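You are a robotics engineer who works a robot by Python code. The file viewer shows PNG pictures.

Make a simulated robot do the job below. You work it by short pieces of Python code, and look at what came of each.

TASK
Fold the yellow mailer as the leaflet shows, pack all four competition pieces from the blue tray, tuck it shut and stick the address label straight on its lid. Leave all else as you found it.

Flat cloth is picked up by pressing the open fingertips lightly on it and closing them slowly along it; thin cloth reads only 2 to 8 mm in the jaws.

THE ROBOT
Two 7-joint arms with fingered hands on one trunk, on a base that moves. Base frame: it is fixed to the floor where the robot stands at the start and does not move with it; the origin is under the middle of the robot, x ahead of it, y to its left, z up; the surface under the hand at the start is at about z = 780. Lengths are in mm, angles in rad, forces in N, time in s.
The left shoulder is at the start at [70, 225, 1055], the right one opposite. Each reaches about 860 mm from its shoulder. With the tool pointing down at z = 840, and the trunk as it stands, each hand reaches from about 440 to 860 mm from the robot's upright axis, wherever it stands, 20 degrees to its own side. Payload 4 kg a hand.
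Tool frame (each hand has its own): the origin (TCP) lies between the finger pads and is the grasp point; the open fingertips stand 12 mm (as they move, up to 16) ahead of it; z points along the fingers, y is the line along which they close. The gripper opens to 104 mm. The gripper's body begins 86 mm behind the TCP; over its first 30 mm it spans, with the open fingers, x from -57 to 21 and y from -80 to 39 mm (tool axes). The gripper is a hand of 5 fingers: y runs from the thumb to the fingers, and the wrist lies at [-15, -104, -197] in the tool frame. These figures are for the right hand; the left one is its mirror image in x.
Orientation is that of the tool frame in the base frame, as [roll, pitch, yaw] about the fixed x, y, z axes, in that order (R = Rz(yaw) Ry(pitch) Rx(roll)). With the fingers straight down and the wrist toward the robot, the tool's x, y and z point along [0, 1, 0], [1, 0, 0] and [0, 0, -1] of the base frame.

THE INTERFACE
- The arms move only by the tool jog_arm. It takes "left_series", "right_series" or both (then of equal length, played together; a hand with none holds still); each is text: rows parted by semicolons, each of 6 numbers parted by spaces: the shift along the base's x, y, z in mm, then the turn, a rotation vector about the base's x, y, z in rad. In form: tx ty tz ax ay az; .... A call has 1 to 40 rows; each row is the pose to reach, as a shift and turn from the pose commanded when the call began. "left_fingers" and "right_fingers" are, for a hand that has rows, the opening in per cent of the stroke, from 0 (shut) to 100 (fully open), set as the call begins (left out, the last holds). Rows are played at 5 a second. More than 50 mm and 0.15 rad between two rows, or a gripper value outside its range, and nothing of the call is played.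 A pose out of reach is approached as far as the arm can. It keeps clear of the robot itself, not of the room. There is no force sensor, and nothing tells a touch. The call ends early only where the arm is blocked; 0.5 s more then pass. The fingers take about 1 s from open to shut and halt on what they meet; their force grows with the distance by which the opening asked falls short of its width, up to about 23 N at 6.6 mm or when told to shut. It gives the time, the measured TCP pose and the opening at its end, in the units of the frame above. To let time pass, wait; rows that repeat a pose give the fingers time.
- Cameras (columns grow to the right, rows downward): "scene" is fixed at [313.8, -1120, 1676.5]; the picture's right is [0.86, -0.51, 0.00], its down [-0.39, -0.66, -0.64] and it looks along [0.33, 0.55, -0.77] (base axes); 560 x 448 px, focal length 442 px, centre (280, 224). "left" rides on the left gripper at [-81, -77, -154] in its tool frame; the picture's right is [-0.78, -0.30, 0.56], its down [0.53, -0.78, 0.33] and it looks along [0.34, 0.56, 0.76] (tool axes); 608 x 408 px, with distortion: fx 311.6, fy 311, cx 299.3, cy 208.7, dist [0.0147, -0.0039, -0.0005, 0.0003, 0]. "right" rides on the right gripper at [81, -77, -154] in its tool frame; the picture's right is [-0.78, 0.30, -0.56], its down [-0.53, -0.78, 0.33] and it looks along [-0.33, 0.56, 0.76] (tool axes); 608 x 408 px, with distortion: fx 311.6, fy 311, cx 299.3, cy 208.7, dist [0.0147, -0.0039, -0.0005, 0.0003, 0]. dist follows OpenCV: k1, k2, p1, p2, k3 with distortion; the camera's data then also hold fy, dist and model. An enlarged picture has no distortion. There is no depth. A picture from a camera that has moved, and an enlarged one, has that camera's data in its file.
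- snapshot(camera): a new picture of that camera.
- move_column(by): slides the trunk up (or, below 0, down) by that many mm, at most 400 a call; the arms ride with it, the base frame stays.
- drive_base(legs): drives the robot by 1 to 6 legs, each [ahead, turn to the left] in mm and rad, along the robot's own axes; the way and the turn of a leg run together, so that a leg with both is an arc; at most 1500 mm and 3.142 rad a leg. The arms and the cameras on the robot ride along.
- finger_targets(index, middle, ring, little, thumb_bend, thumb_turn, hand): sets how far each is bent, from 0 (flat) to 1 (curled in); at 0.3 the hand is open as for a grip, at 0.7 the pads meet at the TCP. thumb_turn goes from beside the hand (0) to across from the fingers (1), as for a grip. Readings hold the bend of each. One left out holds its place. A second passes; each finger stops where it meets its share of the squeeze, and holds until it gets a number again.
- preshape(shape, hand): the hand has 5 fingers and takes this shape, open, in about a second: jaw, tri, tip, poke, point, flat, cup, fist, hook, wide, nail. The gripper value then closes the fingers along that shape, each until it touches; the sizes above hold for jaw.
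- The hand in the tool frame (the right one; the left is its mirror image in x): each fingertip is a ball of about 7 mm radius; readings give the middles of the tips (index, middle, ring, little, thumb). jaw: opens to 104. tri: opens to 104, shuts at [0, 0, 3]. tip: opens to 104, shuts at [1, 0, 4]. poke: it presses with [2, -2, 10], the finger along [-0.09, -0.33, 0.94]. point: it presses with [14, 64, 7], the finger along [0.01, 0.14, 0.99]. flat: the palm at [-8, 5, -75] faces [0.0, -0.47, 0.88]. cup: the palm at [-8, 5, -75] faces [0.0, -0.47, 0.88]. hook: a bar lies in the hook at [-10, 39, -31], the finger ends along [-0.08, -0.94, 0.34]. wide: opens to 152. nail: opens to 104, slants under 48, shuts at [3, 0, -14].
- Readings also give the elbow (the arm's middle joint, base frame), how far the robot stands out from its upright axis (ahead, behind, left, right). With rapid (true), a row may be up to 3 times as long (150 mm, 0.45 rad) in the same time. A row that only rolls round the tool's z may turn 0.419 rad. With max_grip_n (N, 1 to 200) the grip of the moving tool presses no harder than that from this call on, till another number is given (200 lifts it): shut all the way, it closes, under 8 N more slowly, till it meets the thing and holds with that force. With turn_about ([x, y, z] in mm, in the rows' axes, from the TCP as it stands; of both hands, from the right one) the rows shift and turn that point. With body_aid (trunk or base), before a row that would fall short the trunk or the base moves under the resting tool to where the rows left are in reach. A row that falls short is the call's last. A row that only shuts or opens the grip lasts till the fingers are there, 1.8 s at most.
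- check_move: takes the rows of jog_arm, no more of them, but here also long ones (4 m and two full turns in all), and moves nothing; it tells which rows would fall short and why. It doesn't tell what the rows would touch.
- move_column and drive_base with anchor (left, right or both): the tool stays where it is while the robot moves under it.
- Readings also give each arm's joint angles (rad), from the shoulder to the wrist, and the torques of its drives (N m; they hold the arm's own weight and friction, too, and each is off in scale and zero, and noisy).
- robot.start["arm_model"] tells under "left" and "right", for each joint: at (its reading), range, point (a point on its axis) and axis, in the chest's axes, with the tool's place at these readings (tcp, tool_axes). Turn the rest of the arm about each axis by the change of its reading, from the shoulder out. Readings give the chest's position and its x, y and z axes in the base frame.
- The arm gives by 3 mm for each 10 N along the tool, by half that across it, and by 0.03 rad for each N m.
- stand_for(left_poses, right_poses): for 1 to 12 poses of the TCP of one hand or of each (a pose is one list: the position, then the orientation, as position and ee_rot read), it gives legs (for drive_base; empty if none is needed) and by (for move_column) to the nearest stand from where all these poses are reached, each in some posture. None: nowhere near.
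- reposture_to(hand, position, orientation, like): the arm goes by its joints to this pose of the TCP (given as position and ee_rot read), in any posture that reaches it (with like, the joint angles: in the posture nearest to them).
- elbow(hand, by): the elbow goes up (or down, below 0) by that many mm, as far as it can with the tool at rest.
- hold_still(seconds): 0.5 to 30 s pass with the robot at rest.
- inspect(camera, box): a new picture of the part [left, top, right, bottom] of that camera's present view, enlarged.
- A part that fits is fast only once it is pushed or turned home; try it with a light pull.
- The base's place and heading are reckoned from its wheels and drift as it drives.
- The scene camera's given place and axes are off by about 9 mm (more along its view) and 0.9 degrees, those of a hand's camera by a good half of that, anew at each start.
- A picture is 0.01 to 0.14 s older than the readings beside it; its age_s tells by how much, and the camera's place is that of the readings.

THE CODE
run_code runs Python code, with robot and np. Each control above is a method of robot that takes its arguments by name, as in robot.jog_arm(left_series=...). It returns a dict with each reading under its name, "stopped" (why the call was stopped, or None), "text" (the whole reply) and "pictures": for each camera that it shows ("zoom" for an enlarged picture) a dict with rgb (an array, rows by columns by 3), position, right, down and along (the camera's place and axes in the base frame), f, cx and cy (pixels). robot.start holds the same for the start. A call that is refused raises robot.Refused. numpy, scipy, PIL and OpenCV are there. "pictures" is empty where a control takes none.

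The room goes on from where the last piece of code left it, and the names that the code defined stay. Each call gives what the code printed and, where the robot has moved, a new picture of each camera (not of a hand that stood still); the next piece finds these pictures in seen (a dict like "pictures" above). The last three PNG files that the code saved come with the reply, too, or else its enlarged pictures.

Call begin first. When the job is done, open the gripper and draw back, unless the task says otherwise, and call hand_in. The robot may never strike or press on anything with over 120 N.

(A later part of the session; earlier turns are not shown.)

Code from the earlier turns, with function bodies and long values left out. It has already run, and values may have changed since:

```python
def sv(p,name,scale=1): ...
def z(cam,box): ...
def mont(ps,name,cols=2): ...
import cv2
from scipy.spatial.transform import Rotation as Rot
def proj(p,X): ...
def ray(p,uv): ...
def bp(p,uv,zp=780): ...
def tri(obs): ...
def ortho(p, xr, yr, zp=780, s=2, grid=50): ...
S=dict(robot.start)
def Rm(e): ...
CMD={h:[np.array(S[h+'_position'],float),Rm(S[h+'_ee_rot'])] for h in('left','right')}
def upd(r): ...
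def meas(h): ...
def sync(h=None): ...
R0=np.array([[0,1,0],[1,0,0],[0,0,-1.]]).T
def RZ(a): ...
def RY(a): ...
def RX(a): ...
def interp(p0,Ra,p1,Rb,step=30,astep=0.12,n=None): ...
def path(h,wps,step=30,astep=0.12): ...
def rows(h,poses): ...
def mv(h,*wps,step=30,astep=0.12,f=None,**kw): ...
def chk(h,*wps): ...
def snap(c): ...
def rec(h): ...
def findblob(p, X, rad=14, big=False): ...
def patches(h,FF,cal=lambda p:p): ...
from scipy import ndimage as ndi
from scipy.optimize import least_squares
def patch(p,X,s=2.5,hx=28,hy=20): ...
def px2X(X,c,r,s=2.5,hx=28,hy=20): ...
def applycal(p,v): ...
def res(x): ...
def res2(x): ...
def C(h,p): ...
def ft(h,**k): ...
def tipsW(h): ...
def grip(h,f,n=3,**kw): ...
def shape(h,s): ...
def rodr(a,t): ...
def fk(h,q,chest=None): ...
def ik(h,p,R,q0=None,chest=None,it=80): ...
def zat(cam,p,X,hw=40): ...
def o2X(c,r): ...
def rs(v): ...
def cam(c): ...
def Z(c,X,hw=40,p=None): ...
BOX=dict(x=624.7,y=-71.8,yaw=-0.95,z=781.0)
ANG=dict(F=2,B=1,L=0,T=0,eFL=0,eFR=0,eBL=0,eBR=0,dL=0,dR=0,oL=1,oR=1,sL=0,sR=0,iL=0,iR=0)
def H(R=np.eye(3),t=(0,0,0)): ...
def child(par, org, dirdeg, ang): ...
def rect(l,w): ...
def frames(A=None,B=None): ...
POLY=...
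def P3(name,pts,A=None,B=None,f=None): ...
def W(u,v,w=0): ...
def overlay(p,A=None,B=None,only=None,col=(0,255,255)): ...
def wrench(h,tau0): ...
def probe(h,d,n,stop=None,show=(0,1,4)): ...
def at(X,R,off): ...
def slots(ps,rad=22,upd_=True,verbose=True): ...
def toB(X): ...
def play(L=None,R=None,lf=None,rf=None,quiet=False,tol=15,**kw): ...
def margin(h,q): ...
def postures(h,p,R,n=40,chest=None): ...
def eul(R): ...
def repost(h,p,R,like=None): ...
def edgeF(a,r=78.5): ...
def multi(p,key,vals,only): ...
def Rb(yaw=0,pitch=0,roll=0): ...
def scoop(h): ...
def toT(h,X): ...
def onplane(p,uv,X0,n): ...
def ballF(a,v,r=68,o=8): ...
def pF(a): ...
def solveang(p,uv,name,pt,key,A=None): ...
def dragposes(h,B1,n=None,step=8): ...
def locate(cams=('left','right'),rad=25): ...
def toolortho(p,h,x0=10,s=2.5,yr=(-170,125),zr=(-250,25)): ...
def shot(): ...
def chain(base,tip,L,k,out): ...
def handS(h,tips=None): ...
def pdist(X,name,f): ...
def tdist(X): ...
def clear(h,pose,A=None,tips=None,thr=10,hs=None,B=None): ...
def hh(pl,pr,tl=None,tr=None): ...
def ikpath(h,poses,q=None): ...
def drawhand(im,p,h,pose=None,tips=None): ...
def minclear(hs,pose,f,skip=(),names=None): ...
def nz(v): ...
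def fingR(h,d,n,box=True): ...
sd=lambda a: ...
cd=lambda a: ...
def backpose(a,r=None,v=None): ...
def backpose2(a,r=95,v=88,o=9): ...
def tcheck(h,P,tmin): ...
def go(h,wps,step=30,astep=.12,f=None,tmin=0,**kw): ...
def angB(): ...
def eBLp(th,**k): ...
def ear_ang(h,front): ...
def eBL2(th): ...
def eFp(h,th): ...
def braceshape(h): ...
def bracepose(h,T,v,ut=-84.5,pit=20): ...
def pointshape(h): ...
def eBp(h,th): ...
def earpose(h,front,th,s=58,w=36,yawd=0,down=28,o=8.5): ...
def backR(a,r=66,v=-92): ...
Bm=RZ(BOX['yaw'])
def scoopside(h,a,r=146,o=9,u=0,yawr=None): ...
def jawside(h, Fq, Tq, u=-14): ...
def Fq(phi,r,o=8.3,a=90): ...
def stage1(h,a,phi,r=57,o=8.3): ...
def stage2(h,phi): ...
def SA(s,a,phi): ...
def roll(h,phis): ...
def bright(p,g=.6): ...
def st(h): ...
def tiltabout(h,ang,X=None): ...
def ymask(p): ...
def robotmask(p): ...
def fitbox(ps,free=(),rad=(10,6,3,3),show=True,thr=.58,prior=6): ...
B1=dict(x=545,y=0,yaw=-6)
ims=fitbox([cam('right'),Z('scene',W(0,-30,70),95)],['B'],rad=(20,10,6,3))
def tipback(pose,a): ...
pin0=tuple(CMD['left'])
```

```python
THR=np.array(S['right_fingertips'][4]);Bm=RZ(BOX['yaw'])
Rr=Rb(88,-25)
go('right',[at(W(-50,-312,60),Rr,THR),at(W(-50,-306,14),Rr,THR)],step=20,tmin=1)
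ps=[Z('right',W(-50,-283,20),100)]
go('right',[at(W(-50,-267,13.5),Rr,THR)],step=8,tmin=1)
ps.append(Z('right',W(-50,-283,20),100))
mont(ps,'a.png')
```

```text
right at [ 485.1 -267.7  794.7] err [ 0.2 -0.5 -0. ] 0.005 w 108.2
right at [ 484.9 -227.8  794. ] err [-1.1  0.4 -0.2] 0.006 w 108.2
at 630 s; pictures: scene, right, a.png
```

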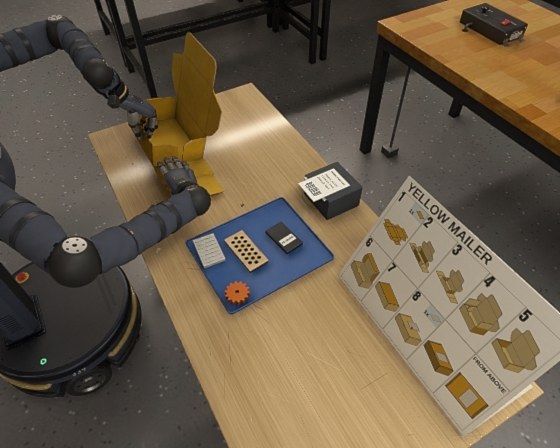

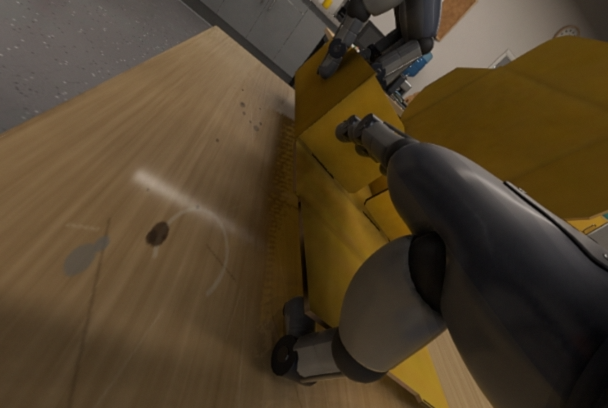

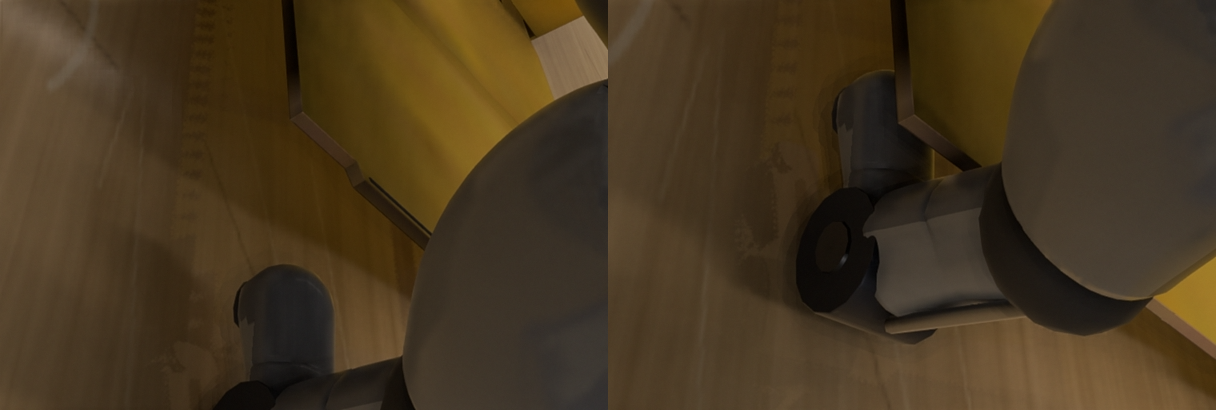

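```python
go('right',[at(W(-42,-267,13.5),Rr,THR)],step=8,tmin=1)
go('left',[tipback(pin0,a) for a in np.arange(10,-1,-2.)])
grip('left',100,n=5,max_grip_n=200)
go('left',[CMD['left'][0]+[0,0,60]])
ANG.update(oR=7)
ims=fitbox([cam('left'),cam('right'),Z('scene',W(0,-30,70),95)],['B','F','oR'],rad=(15,10,6,3))
JAWL=np.array(S['left_fingertips']);Bm=RZ(BOX['yaw'])
holdL=at(W(-10,52,8.5),Rb(0,3),JAWL[1]);print(clear('left',holdL,None,thr=12))
go('left',[(holdL[0]+[0,0,95],holdL[1]),holdL[0]+[0,0,10]]);mv('left',holdL[0]+[0,0,-9],step=3)
print(toB(tipsW('right')[4]))
def scoopR(a,r=144,o=9):
    return at(W(np.interp(a,[8,50],[-42,-20]),-(119.5+r*cd(a)+o*sd(a)),r*sd(a)-o*cd(a)),Rb(88,np.interp(a,[0,90],[-25,-15])),THR)
q=None
for a in(9,30,60,97):
    pose=scoopR(a);o,q=ikpath('right',[pose],q);print(a,o,clear('right',pose,dict(oR=min(a,90)),thr=10),hh(CMD['left'],pose))
mont(ims,'a.png',3)
```

```text
right at [ 493.4 -229.7  794.2] err [-0.6 -1.3 -0. ] 0.005 w 108.2
left at [464.9 -26.6 829.1] err [0.1 0.2 0.1] 0.003 w 0.3
left at [464.2 -28.9 889.8] err [-0.6 -2.1  0.8] 0.004 w 95.4
{'x': 539.9, 'y': 10.3, 'yaw': 1.7, 'B': 83.3, 'F': 89.0, 'oR': -3.3} n [84, 215, 201] mad 1.0
middle3/base:0.5 index3/base:1.8 middle3/table:2.5 ring3/base:2.9 index3/table:3.8 ring3/table:4.9 thumb1/F:6.8 thumb3/table:11.6
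left at [469.9  48.8 808.3] err [-0.2 -1.3  1.8] 0.001 w 95.4
left at [471.9  49.7 794.8] err [ 1.8 -0.4  7.3] 0.029 w 94.7
[ -58.16587201 -271.92344579   13.79778024]
9 [(0.0, 0.27)] thumb2/iR:-2.1 thumb3/iR:-0.6 thumb3/table:7.4 thumb2/table:9.2 cam/index3:145
30 [(0.1, 0.33)] thumb3/iR:0.8 thumb2/iR:4 cam/index3:120
60 [(0.2, 0.41)] thumb3/iR:0.8 cam/index3:92
97 [(0.2, 0.51)] thumb3/iR:-7.6 thumb2/iR:0.2 wrist/index3:70
at 644 s; pictures: scene, right, left, a.png
```

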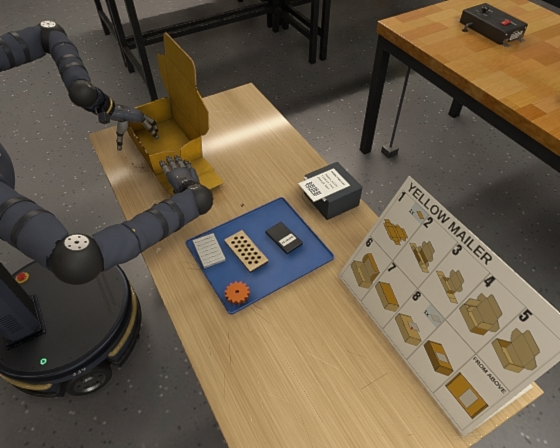

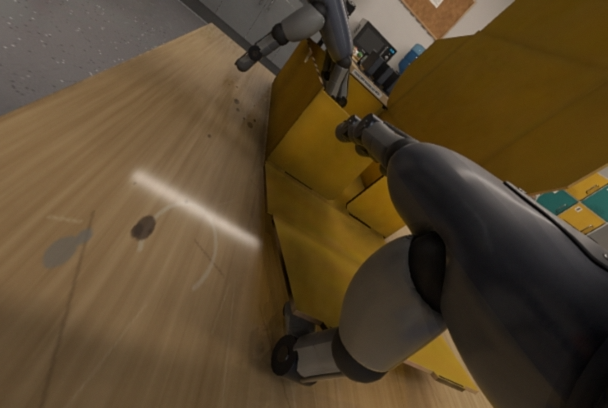

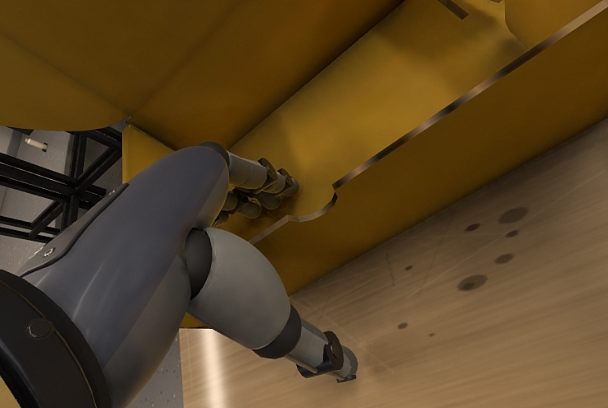

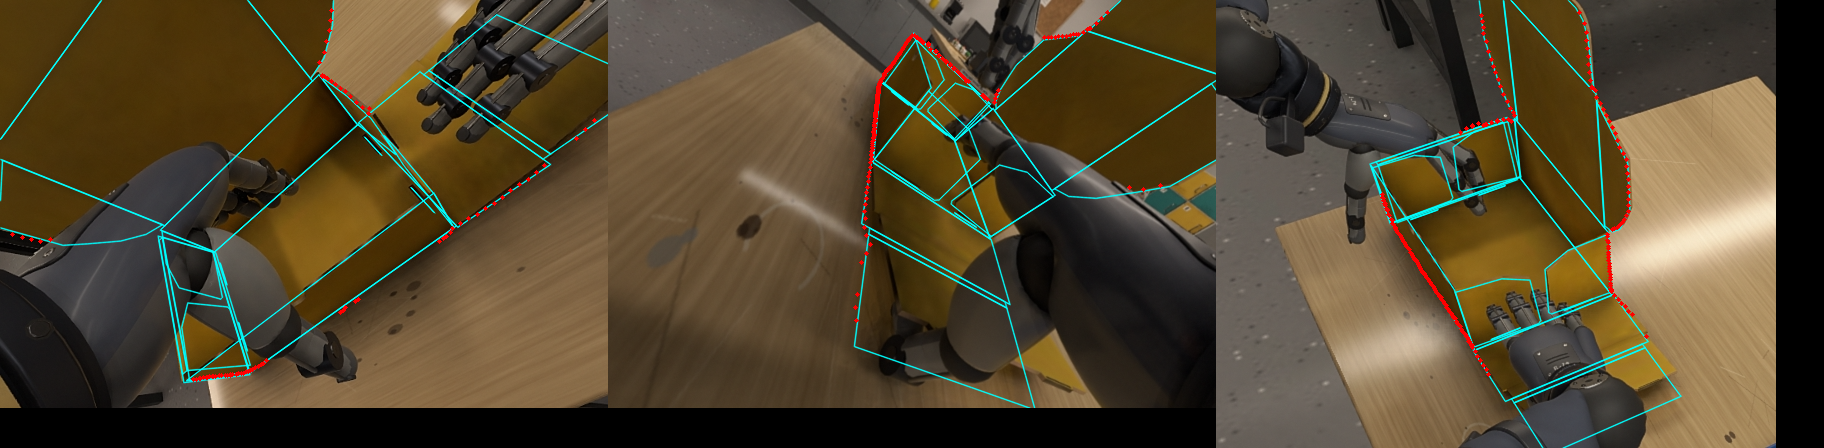

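```python
ANG.update(oR=7)
ims=fitbox([cam('left'),Z('scene',W(0,-30,70),95)],['B','F'],rad=(6,3))
print(toB(tipsW('right')[4]));Bm=RZ(BOX['yaw'])
go('right',[scoopR(a,np.interp(a,[9,20],[149,144])) for a in np.arange(9,51,2.5)],tmin=2,step=8)
ps=[overlay(cam('right'),dict(oR=47,sR=4,iR=4),only=['oR','iR','eFR','eBR'])]
go('right',[scoopR(a,142) for a in np.arange(52.5,98,2.5)],tmin=5)
A=dict(oR=88,sR=10,iR=10)
ps+=[overlay(cam('right'),A,only=['oR','iR']),overlay(cam('left'),A,only=['oR','iR','eFR','eBR'])]
mont(ps,'a.png',3)
```

```text
{'x': 539.7, 'y': 11.8, 'yaw': 1.7, 'B': 82.9, 'F': 78.1} n [56, 259] mad 0.8
[ -57.85687891 -273.42193876   13.79778024]
right at [ 525.7 -175.7  879.6] err [-0.2 -0.7 -0.6] 0.005 w 108.3
right at [522.  -64.9 916.1] err [-1.2 -0.4 -0.6] 0.006 w 108.3
at 656 s; pictures: scene, right, a.png
```

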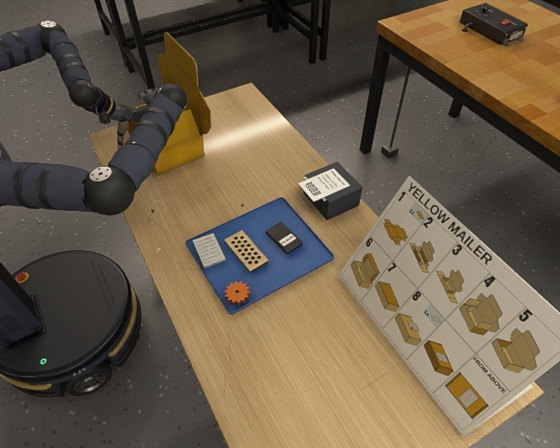

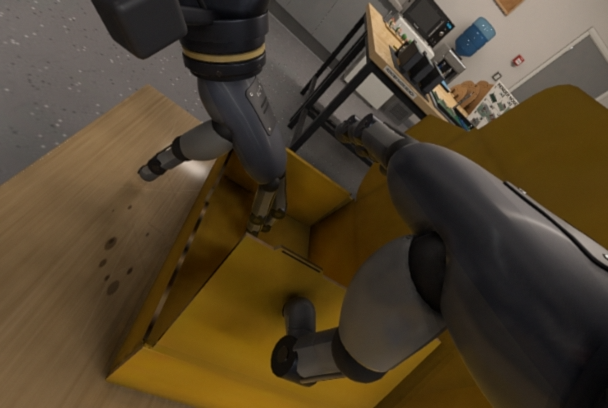

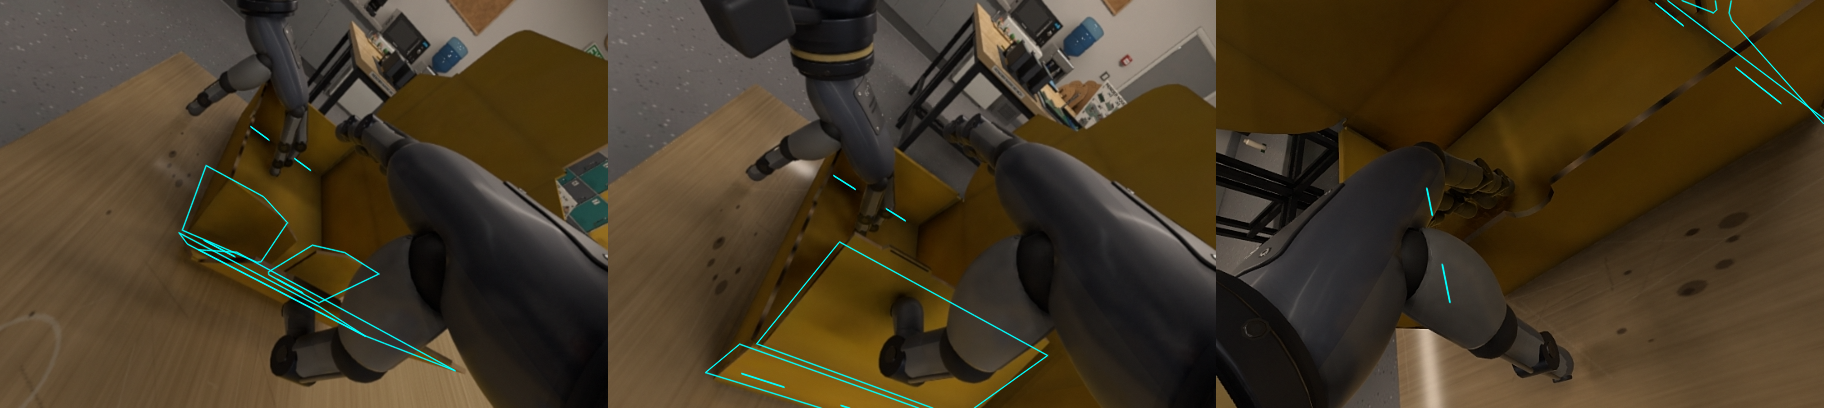

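```python
go('right',[scoopR(a,140) for a in np.arange(94,42,-4.)],tmin=5)
go('right',[CMD['right'][0]+Bm@[0,-70,10],CMD['right'][0]+Bm@[-30,-110,80]])
shape('right','jaw');grip('right',65,n=4)
ANG.update(oR=56,F=88);BOX.update(yaw=7,x=545,y=14)
ims=fitbox([cam('left'),cam('right'),Z('scene',W(0,-30,70),95)],['B','oR','L'],rad=(15,10,6,3))
print(toB(tipsW('left')).round(1))
mont(ims,'a.png',3)
```

```text
right at [ 524.  -178.4  872.8] err [-0.4 -0.9  0.7] 0.004 w 108.0
right at [ 498.1 -288.3  952.1] err [ 0.5 -0.   0. ] 0.004 w 108.0
{'x': 541.7, 'y': 12.0, 'yaw': 2.2, 'B': 82.3, 'oR': 53.4, 'L': 1.0} n [54, 226, 118] mad 1.8
[[  -9.5   34.7   10.8]
 [  -8.3   51.7    9.6]
 [  -7.1   67.5   12.1]
 [ -10.3   84.    32.8]
 [-125.6   41.9   15. ]]
at 667 s; pictures: scene, right, a.png
```

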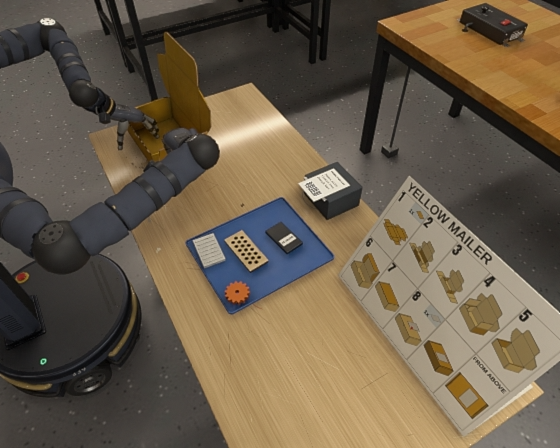

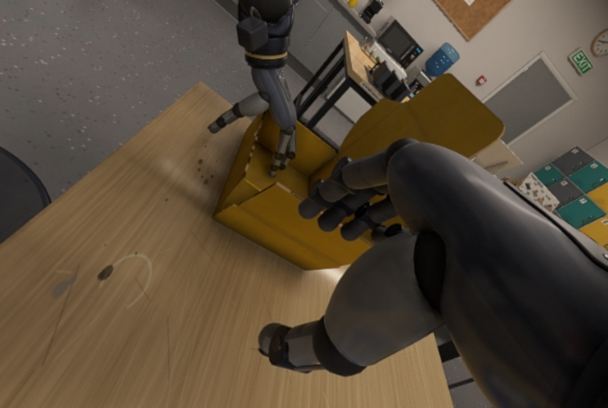

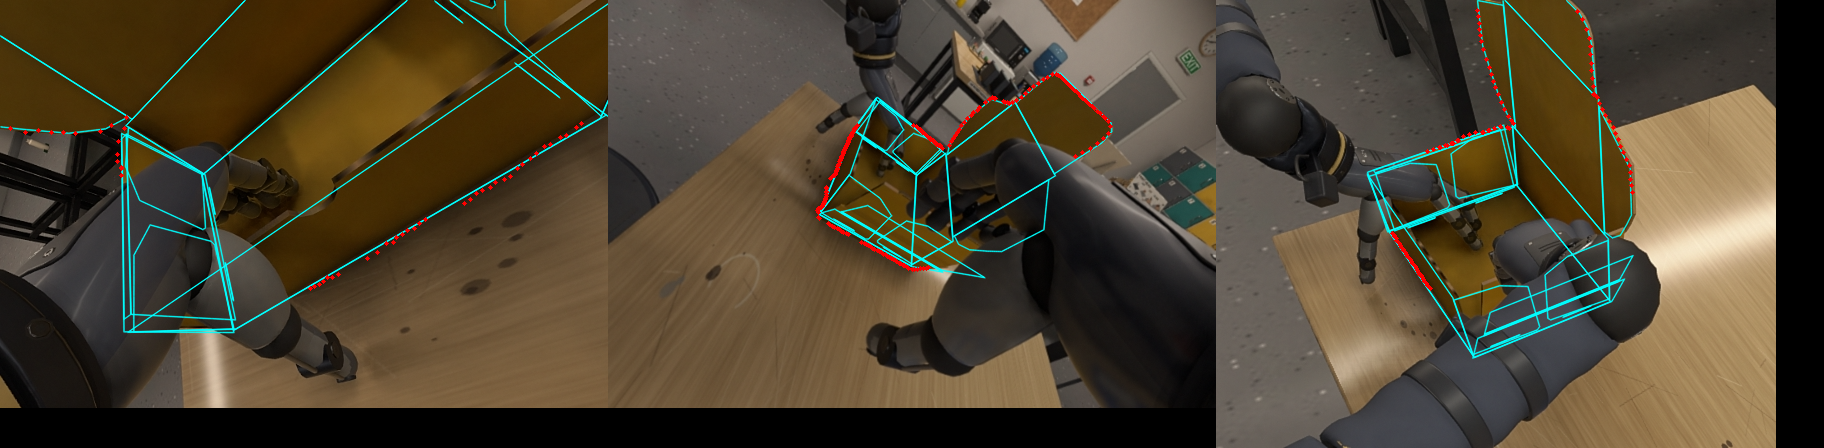

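```python
pl=cam('left');print(solveang(pl,(334,184),'F',(78,11),'F'),solveang(pl,(334,184),'F',(78,-11),'F'))
pr=Z('right',W(-70,-60,70),90)
mont([multi(pl,'F',[90,94],['F']),multi(pr,'F',[90,94],['F','eFR']),multi(Z('scene',W(-70,30,50),35),'F',[90,94],['F','iL'])],'a.png',3)
```

```text
(np.float64(90.0), np.float64(3.1)) (np.float64(96.6), np.float64(53.1))
at 670 s; pictures: a.png
```

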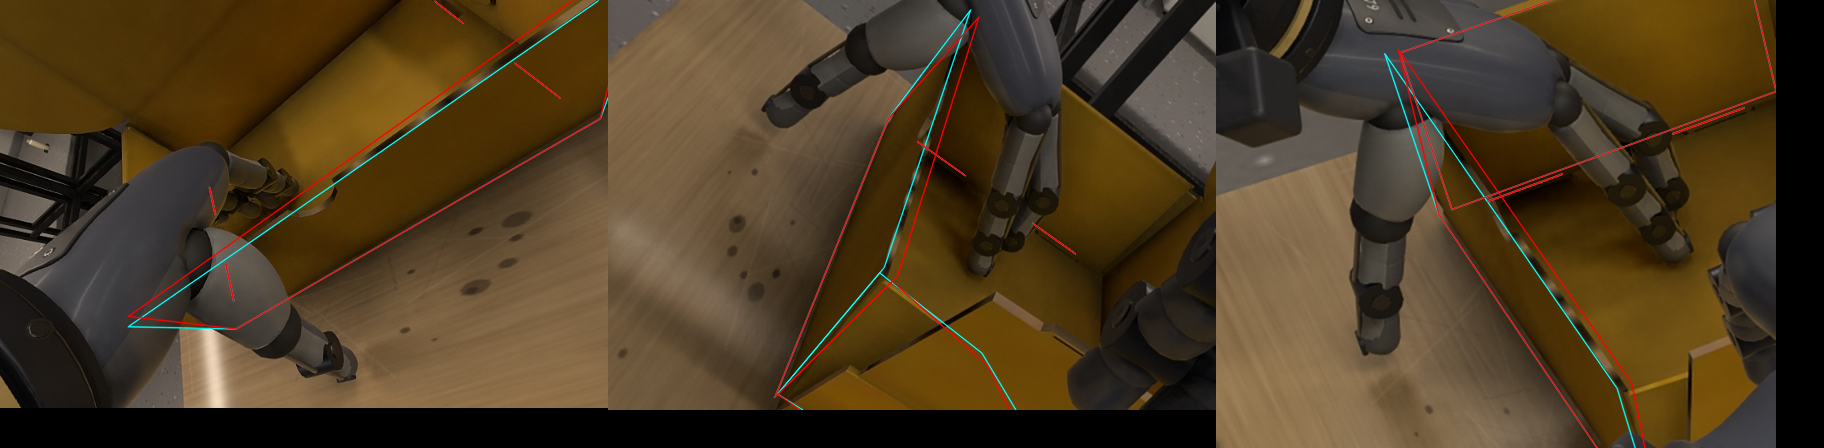

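```python
ANG.update(F=91);Bm=RZ(BOX['yaw'])
q=None
for a,phi in[(38,0),(90,15),(90,90)]:
    pose=stage1('right',a,phi);o,q=ikpath('right',[pose],q);print(a,phi,o,clear('right',pose,SA('R',max(a,54),phi),thr=5),hh(CMD['left'],pose))
p1=stage1('right',36,0)
go('right',[(p1[0]+Bm@[0,-40,70],p1[1]),p1],tmin=5)
go('right',[stage1('right',a,np.interp(a,[56,90],[0,20])) for a in np.arange(39,91,3.)]+[stage1('right',90,p,r=np.interp(p,[20,90],[57,59])) for p in np.arange(24,91,4.)],tmin=5)
st('right')
A=SA('R',90,88)
mont([overlay(cam('right'),A,only=['oR','iR','sR']),overlay(cam('left'),A,only=['oR','iR','sR'])],'a.png')
```

```text
38 0 [(0.0, 0.21)]  cam/index2:214
90 15 [(0.0, 0.27)] index3/iR:0.2 middle2/iR:0.2 middle3/iR:0.2 ring3/iR:1.9 ring2/iR:4.2 cam/index2:113
90 90 [(0.1, 0.3)] index3/iR:-0.2 middle3/iR:0.3 thumb3/eFR:2.3 ring3/iR:3.5 thumb3/oR:4.1 index1/index3:74
right at [ 538.8 -264.1  838.8] err [ 0.3  0.5 -1.2] 0.005 w 67.1
right at [531.6 -84.  857.7] err [ 0.2 -1.4  1. ] 0.004 w 68.9
w 68.9 idx [-20.4 -58.1  93.6] th [ -13.9 -131.7   52.3] err [ 0.2 -1.4  1. ]
at 682 s; pictures: scene, right, a.png
```

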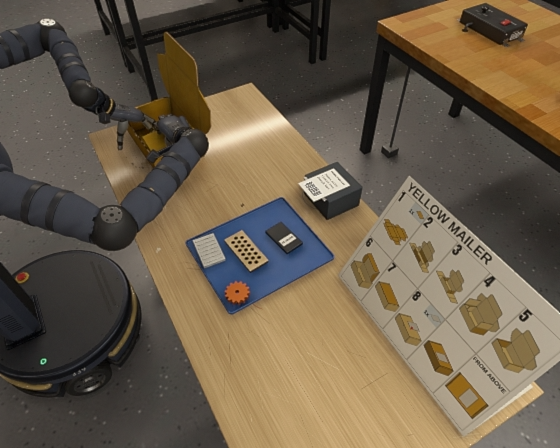

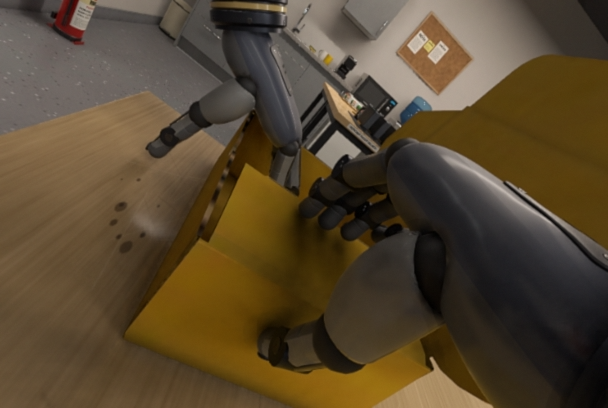

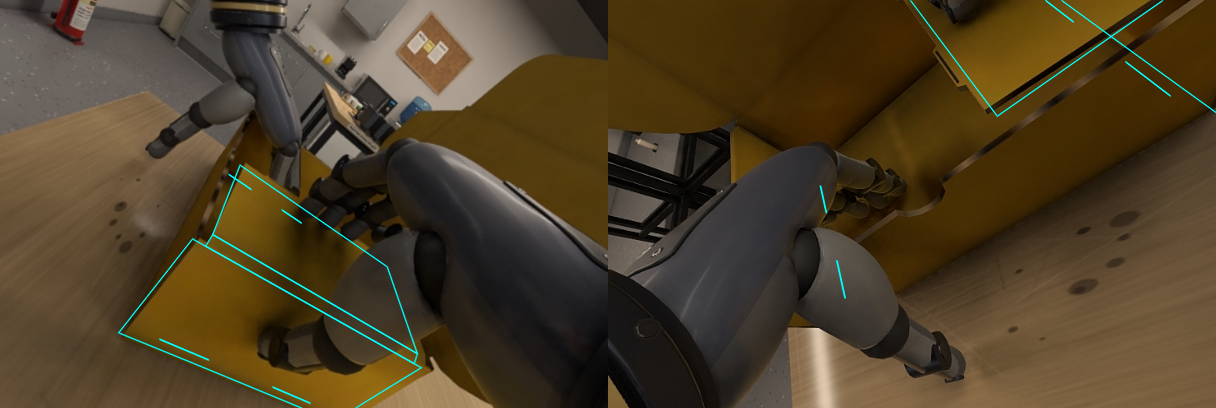

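```python
roll('right',range(98,155,8))
pose,f=jawside('right',(31,19),(-9,19))
mv('right',pose,step=3,quiet=True);st('right')
grip('right',20,n=3);st('right')
grip('right',0,n=4,max_grip_n=200);st('right')
mv('right',tiltabout('right',6),astep=.035,quiet=True);st('right')
mont([bright(cam('left')),bright(Z('right',W(-70,-117,75),70))],'a.png',2)
```

```text
98 62 63.4 [-20.9 -60.1  83.2] [ -14.1 -130.3   50.7]
106 59 58.6 [-19.1 -62.4  75.6] [ -14.  -131.3   46.8]
114 54 56.0 [-20.8 -62.6  66.4] [ -15.  -129.1   42.9]
122 50 52.6 [-21.5 -66.   61.2] [ -14.5 -130.1   43.5]
130 45 50.0 [-21.1 -68.2  55.4] [ -15.2 -131.8   40.5]
138 40 43.9 [-20.3 -73.9  48. ] [ -13.3 -130.2   38.4]
146 34 35.0 [-20.5 -85.9  44.8] [ -14.8 -130.6   39.5]
154 28 31.8 [-20.1 -92.4  39.3] [ -13.9 -127.4   37.3]
w 27.1 idx [-20.1 -87.3  19.3] th [ -13.6 -128.4   19.6] err [-0.3  1.1  0.9]
w 21.5 idx [-22.  -89.7  19.8] th [ -15.6 -126.9   21.4] err [-1.7  0.5  1.4]
w 19.0 idx [-21.5 -98.   19.3] th [ -15.1 -126.2   20. ] err [-1.5 -2.  -0.2]
w 18.5 idx [-21.5 -99.1  19.9] th [ -16.  -125.4   19.9] err [-1.5 -2.9 -2.4]
at 698 s; pictures: scene, right, a.png
```

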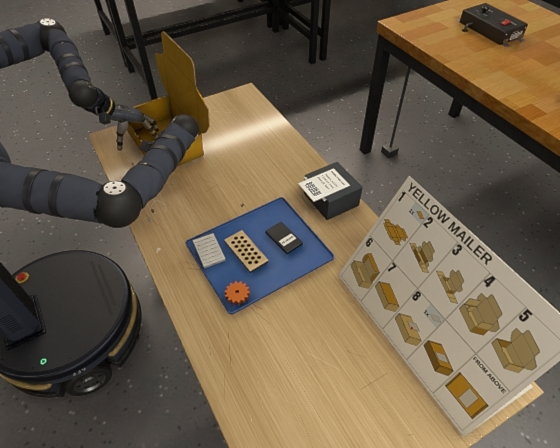

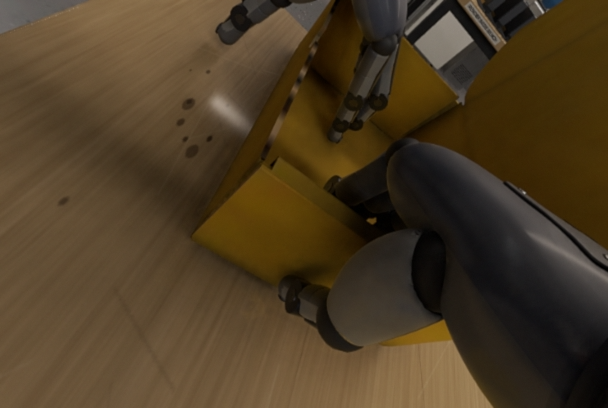

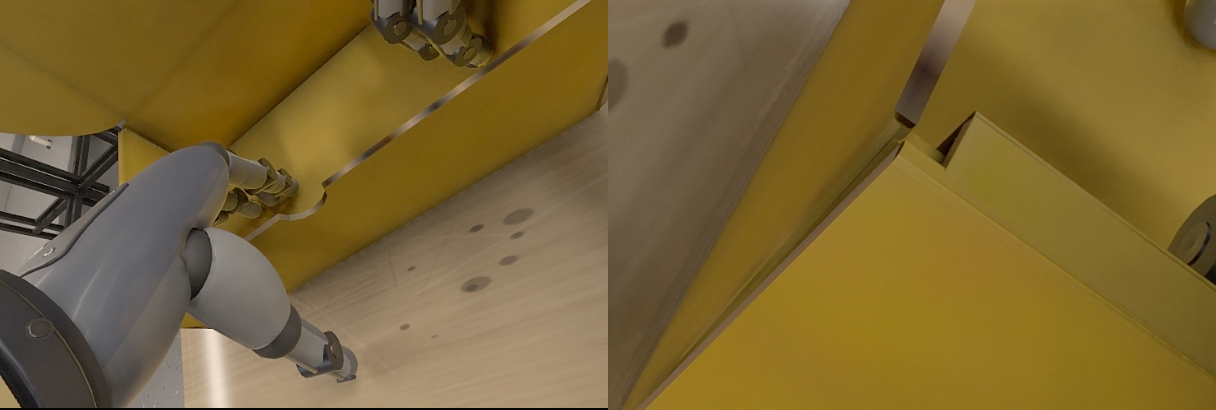

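```python
mv('right',tiltabout('right',5),astep=.035,quiet=True);st('right')
mv('right',CMD['right'][0]+Bm@[0,-6,0],step=2,quiet=True);st('right')
for k in range(3):
    if S['right_width']<11.5: break
    mv('right',tiltabout('right',4),astep=.035,quiet=True);st('right')
if S['right_width']<13:
    tot=np.degrees(np.arcsin(-(CMD['right'][1]@[0,1,0])[2]));print(tot)
    mv('right',tiltabout('right',tot+2),astep=.06,quiet=True);st('right')
    mv('right',CMD['right'][0]+[0,0,-2],quiet=True);st('right')
```

```text
w 10.0 idx [ -19.9 -103.4   20.5] th [ -14.  -121.6   18.5] err [-0.5 -3.3 -3.4]
w 9.5 idx [ -21.9 -104.    24.5] th [ -16.4 -123.2   24.2] err [-0.9  1.4  1. ]
-11.00000000000001
w 8.1 idx [ -19.1 -105.1   20.1] th [ -14.  -123.5   20.9] err [ 0.3  0.9 -0.8]
w 7.6 idx [ -18.4 -106.    20.8] th [ -14.  -123.4   20.8] err [0.3 1.  1.1]
at 705 s; pictures: scene, right
```

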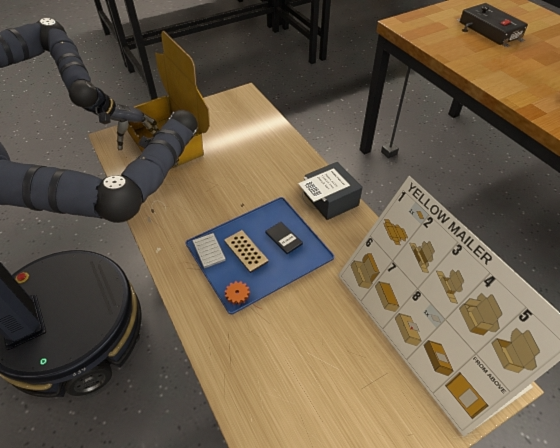

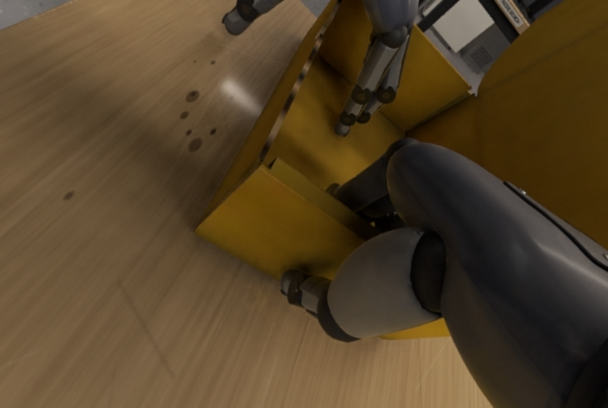

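```python
grip('right',14,n=2);grip('right',25,n=2);grip('right',45,n=3)
ANG.update(oR=90,sR=90,iR=90,eFR=90,eBR=90,B=85)
go('right',[CMD['right'][0]+[0,0,110],([440,-260,1000],RZ(45)@R0)])
mv('left',CMD['left'][0]+[0,0,18],step=5);go('left',[CMD['left'][0]+Bm@[-8,0,110],([450,150,980],RZ(-45)@R0)])
ims=fitbox([cam('left'),cam('right'),Z('scene',W(0,0,100),95)],['B','L','T','dL','dR'],rad=(10,6,3))
mont([ims[2],bright(Z('left',W(0,-113,5),85)),bright(Z('right',W(0,113,5),70))],'a.png',3)
```

```text
right at [ 439.  -259.4  999.6] err [-1.   0.6 -0.4] 0.006 w 44.6
left at [470.3  49.2 805.4] err [ 0.2 -0.9 -0.1] 0.001 w 96.2
left at [450.  150.1 980.8] err [0.  0.1 0.8] 0.005 w 96.2
{'x': 543.0, 'y': 14.6, 'yaw': 2.9, 'B': 83.6, 'L': 1.2, 'T': 3.3, 'dL': 2.4, 'dR': 2.8} n [179, 172, 220] mad 0.7
at 720 s; pictures: scene, right, left, a.png
```

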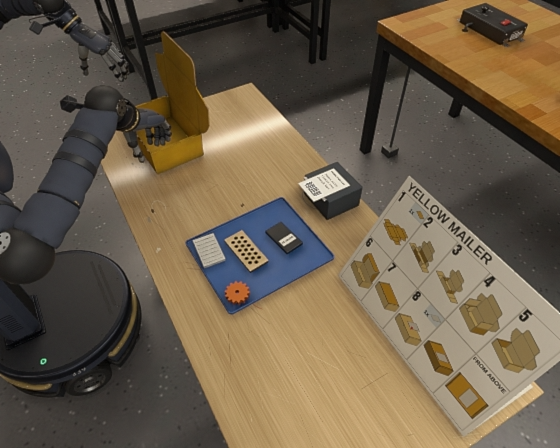

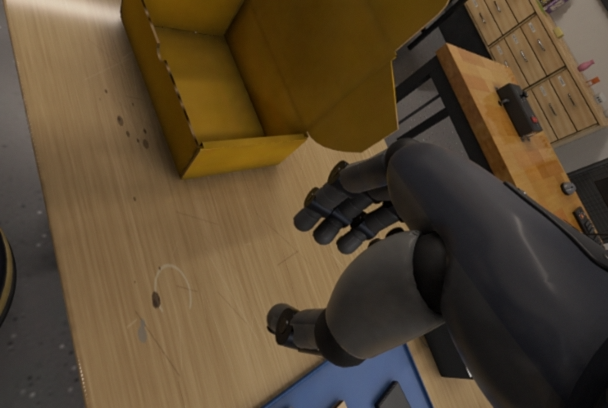

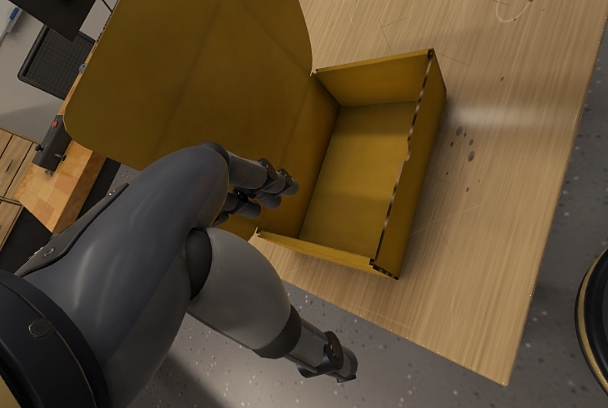

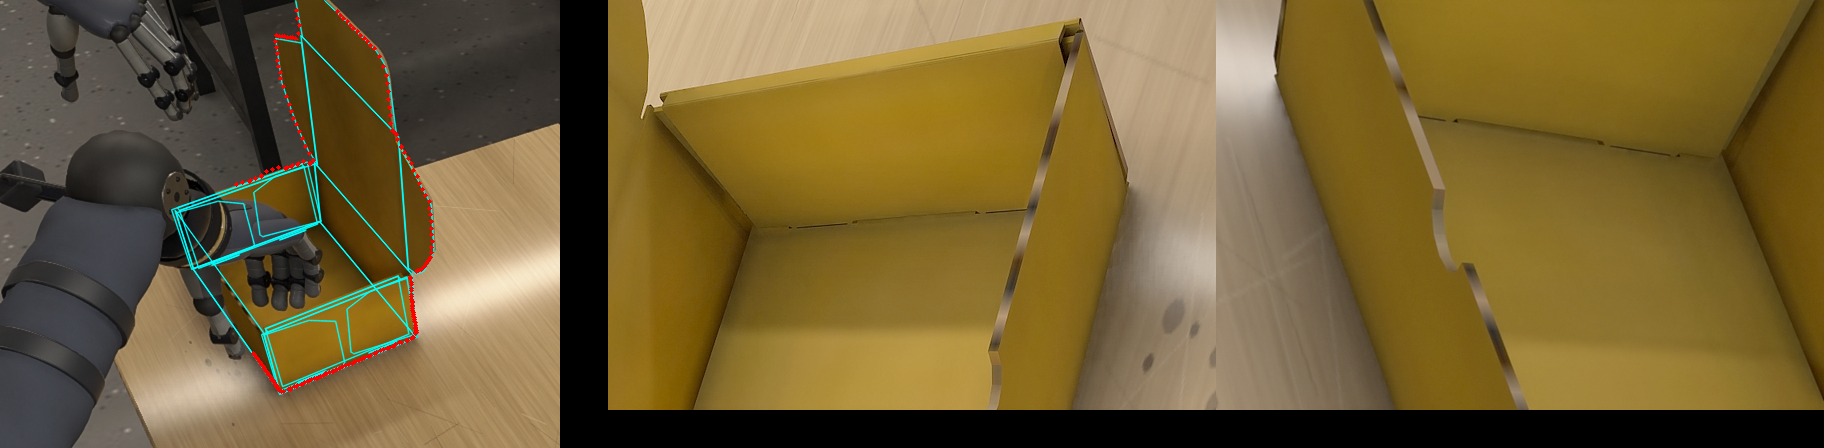

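```python
shape('right','jaw')
TV=[]
for pos,R in [([470,-560,1000],RZ(30)@R0),([600,-660,960],RZ(60)@R0),([560,-440,960],RZ(0)@R0)]:
    go('right',[(pos,R)],step=40,astep=.14);upd(robot.hold_still(seconds=.5));TV.append(cam('right'))
TS=Z('scene',[600,-515,785],80)
mont([ortho(p,(430,780),(-680,-360),790,s=1.7) for p in TV+[TS]],'a.png',2)
```

```text
right at [ 468.3 -560.   998.8] err [-1.7  0.  -1.2] 0.008 w 104.1
NOT PLAYED right hand would fall short: row 3, 4, 5 (row 3: the arm is stretched; short by 4.0 mm and 0.017 rad; no clear posture reaches the last pose from here; it does with the base 300.0 mm ahead and 0.0 to the left; with body_aid the robot looks for a place from which the rows are in reach)
right fingertips at the last pose, as now bent (base frame): [[624.0, -606.0, 957.0], [639.0, -613.0, 956.0], [653.0, -621.0, 960.0], [663.0, -634.0, 977.0], [570.0, -712.0, 958.0]]
Traceback (most recent call last):
  File "code94", line 5, in <module>
    go('right',[(pos,R)],step=40,astep=.14);upd(robot.hold_still(seconds=.5));TV.append(cam('right'))
    ~~^^^^^^^^^^^^^^^^^^^^^^^^^^^^^^^^^^^^^
  File "code58", line 9, in go
    return play(L=P,lf=f,**kw) if h=='left' else play(R=P,rf=f,**kw)
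                                                 ~~~~^^^^^^^^^^^^^^^
  File "code23", line 15, in play
    if 'every row is in reach' not in c['text']: print('NOT PLAYED',c['text']); raise RuntimeError('reach')
                                                                                ^^^^^^^^^^^^^^^^^^^^^^^^^^^
RuntimeError: reach
at 726 s; pictures: scene, right
```

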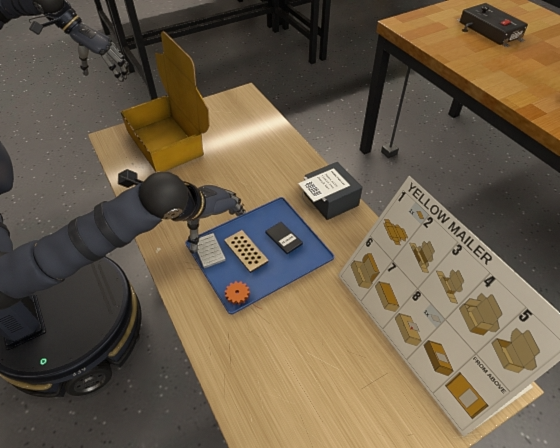

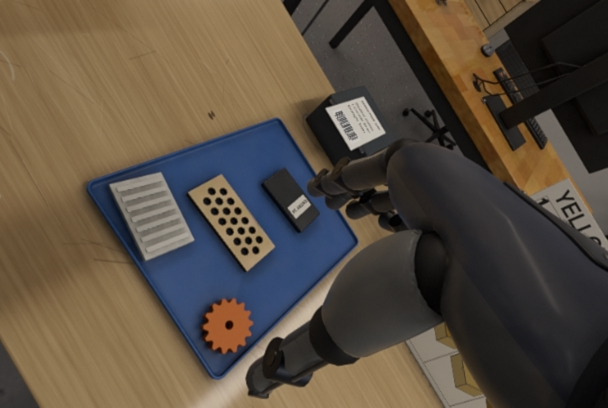

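```python
TV=[Z('right',[570,-500,790],190)]
LV=[Z('right',[860,-450,860],60)]
go('right',[([520,-520,930],RZ(5)@R0)],step=40,astep=.14);upd(robot.hold_still(seconds=.5));TV.append(cam('right'))
go('right',[([560,-330,960],RZ(-25)@R0)],step=40,astep=.14);upd(robot.hold_still(seconds=.5));TV.append(cam('right'))
TS=Z('scene',[600,-515,785],80)
mont([ortho(p,(430,780),(-680,-360),795,s=2) for p in [TV[0],TS]],'a.png',2)
```

```text
right at [ 518.3 -518.5  930.7] err [-1.7  1.5  0.7] 0.006 w 104.1
right at [ 559.7 -331.3  959.7] err [-0.3 -1.3 -0.3] 0.004 w 104.1
at 732 s; pictures: scene, right, a.png
```

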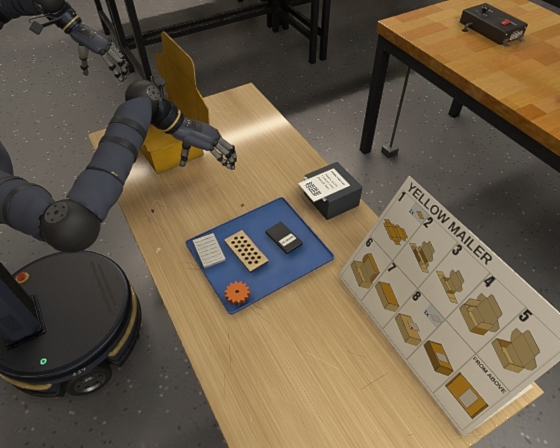

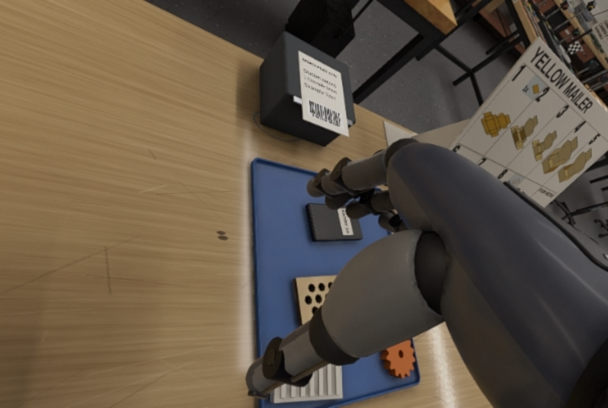

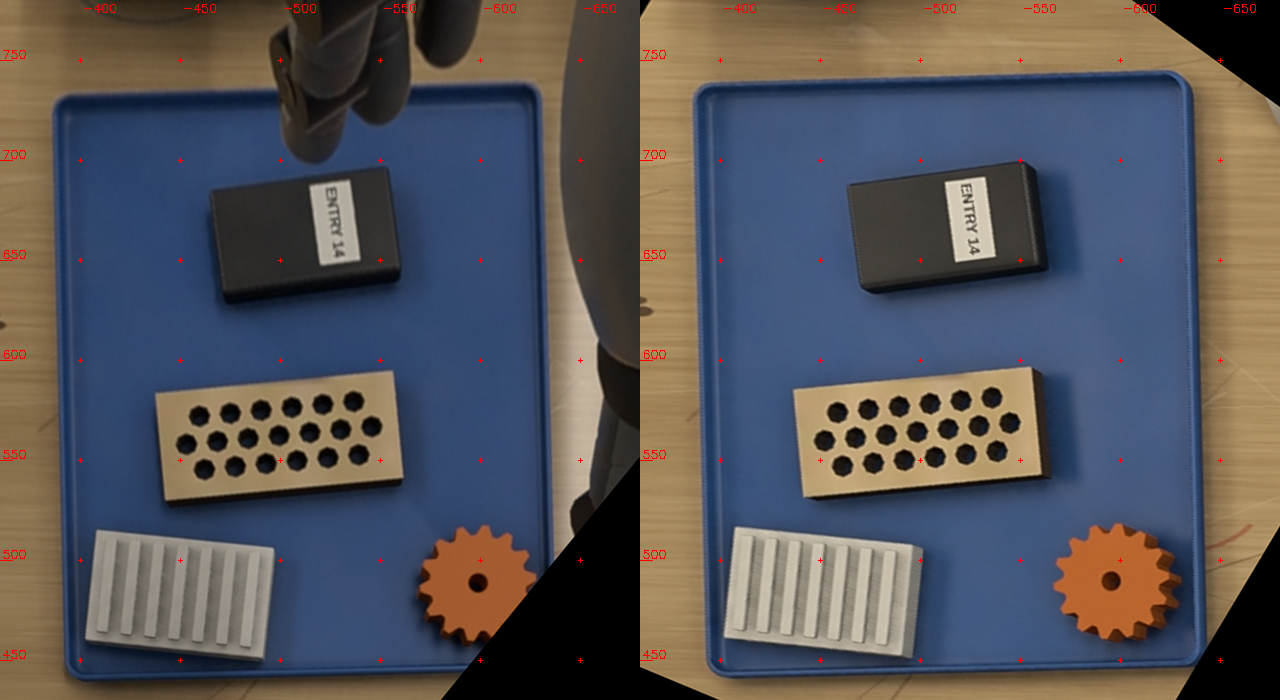

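```python
za=Z('scene',[470,-450,790],24);zb=Z('scene',[480,-600,790],24)
mont([za,zb,Z('right',[470,-440,790],75)],'a.png',3)
for nm,pos,yaw in[('wood',[562,-499.5,793],5.3),('black',[667,-512,794],6.7),('white',[500,-465,793],-5.7),('gear',[510,-570,794],10)]:
    print(nm,ikpath('right',[(np.array(pos,float)+[0,0,dz],RZ(yaw)@R0) for dz in(100,0)]))
```

```text
wood ([(0.0, 0.99), (0.3, 0.97)], array([ 1.36949302,  1.36066771, -1.59113111,  1.49041742,  1.50865389,
       -0.70582778,  0.06071559]))
black ([(0.1, 0.93), (0.0, 0.88)], array([ 1.33669963,  0.9990631 , -1.444852  ,  0.9154575 ,  1.68433166,
       -0.80901373, -0.2823678 ]))
white ([(0.0, 0.62), (0.0, 0.65)], array([ 1.38856291,  1.52029212, -1.65147063,  1.86058066,  1.09666163,
       -0.76448804,  0.65611108]))
gear ([(0.0, 1.01), (0.0, 0.93)], array([ 1.38733128,  1.49983984, -1.63870224,  1.4038757 ,  1.85287693,
       -0.7095645 , -0.41404458]))
at 735 s; pictures: a.png
```

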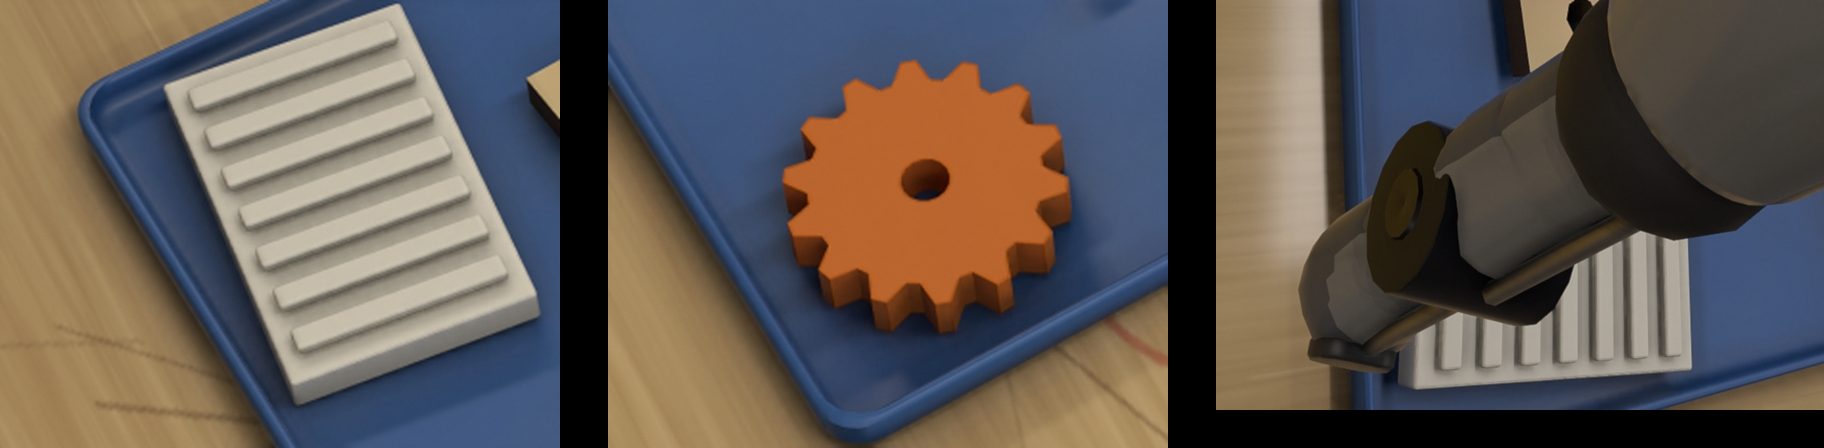

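```python
shape('right','tri');grip('right',75,n=4);print(S['right_fingertips'])
Rw=RZ(5.3)@R0
go('right',[([562.3,-499.5,900],Rw),[562.3,-499.5,812]]);go('right',[[562.3,-499.5,800]],step=5)
probe('right',[0,0,-1],9,stop=2.5)
mont([Z('right',[562,-499,790],110),Z('scene',[562,-499,800],35)],'a.png')
```

```text
[[9.5, 45.2, 3.5], [-9.2, 45.4, 4.1], [-24.9, -7.2, -55.0], [-35.8, -7.6, -62.2], [0.2, -46.1, 2.5]]
right at [ 562.4 -498.4  812.8] err [0.1 1.1 0.8] 0.004 w 77.2
right at [ 563.4 -499.7  799.6] err [ 1.1 -0.2 -0.4] 0.003 w 77.2
0 cmd [ 562.3 -499.5  799. ] err [1.6 0.5 1.1] F [ 0.2  0.  -0.3] tipz [796.5 795.9 797.7]
1 cmd [ 562.3 -499.5  798. ] err [1.5 0.5 2. ] F [ 1.7 -0.3 -1.5] tipz [796.4 795.8 797.6]
2 cmd [ 562.3 -499.5  797. ] err [0.  0.  1.2] F [ 0.6 -0.  -0.4] tipz [794.6 794.  795.8]
3 cmd [ 562.3 -499.5  796. ] err [0.8 0.6 0.6] F [ 0.7  0.1 -0.5] tipz [793.  792.4 794.2]
4 cmd [ 562.3 -499.5  795. ] err [0.4 1.  1.1] F [ 0.6 -0.   1.6] tipz [792.6 791.7 793.6]
5 cmd [ 562.3 -499.5  794. ] err [0.6 0.7 2.4] F [ 3.9 -1.2  1.8] tipz [793.2 792.4 793.6]
6 cmd [ 562.3 -499.5  793. ] err [1.8 1.5 2.5] F [ 1.8 -0.3  4. ] tipz [792.3 791.9 792.7]
at 748 s; pictures: scene, right, a.png
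```

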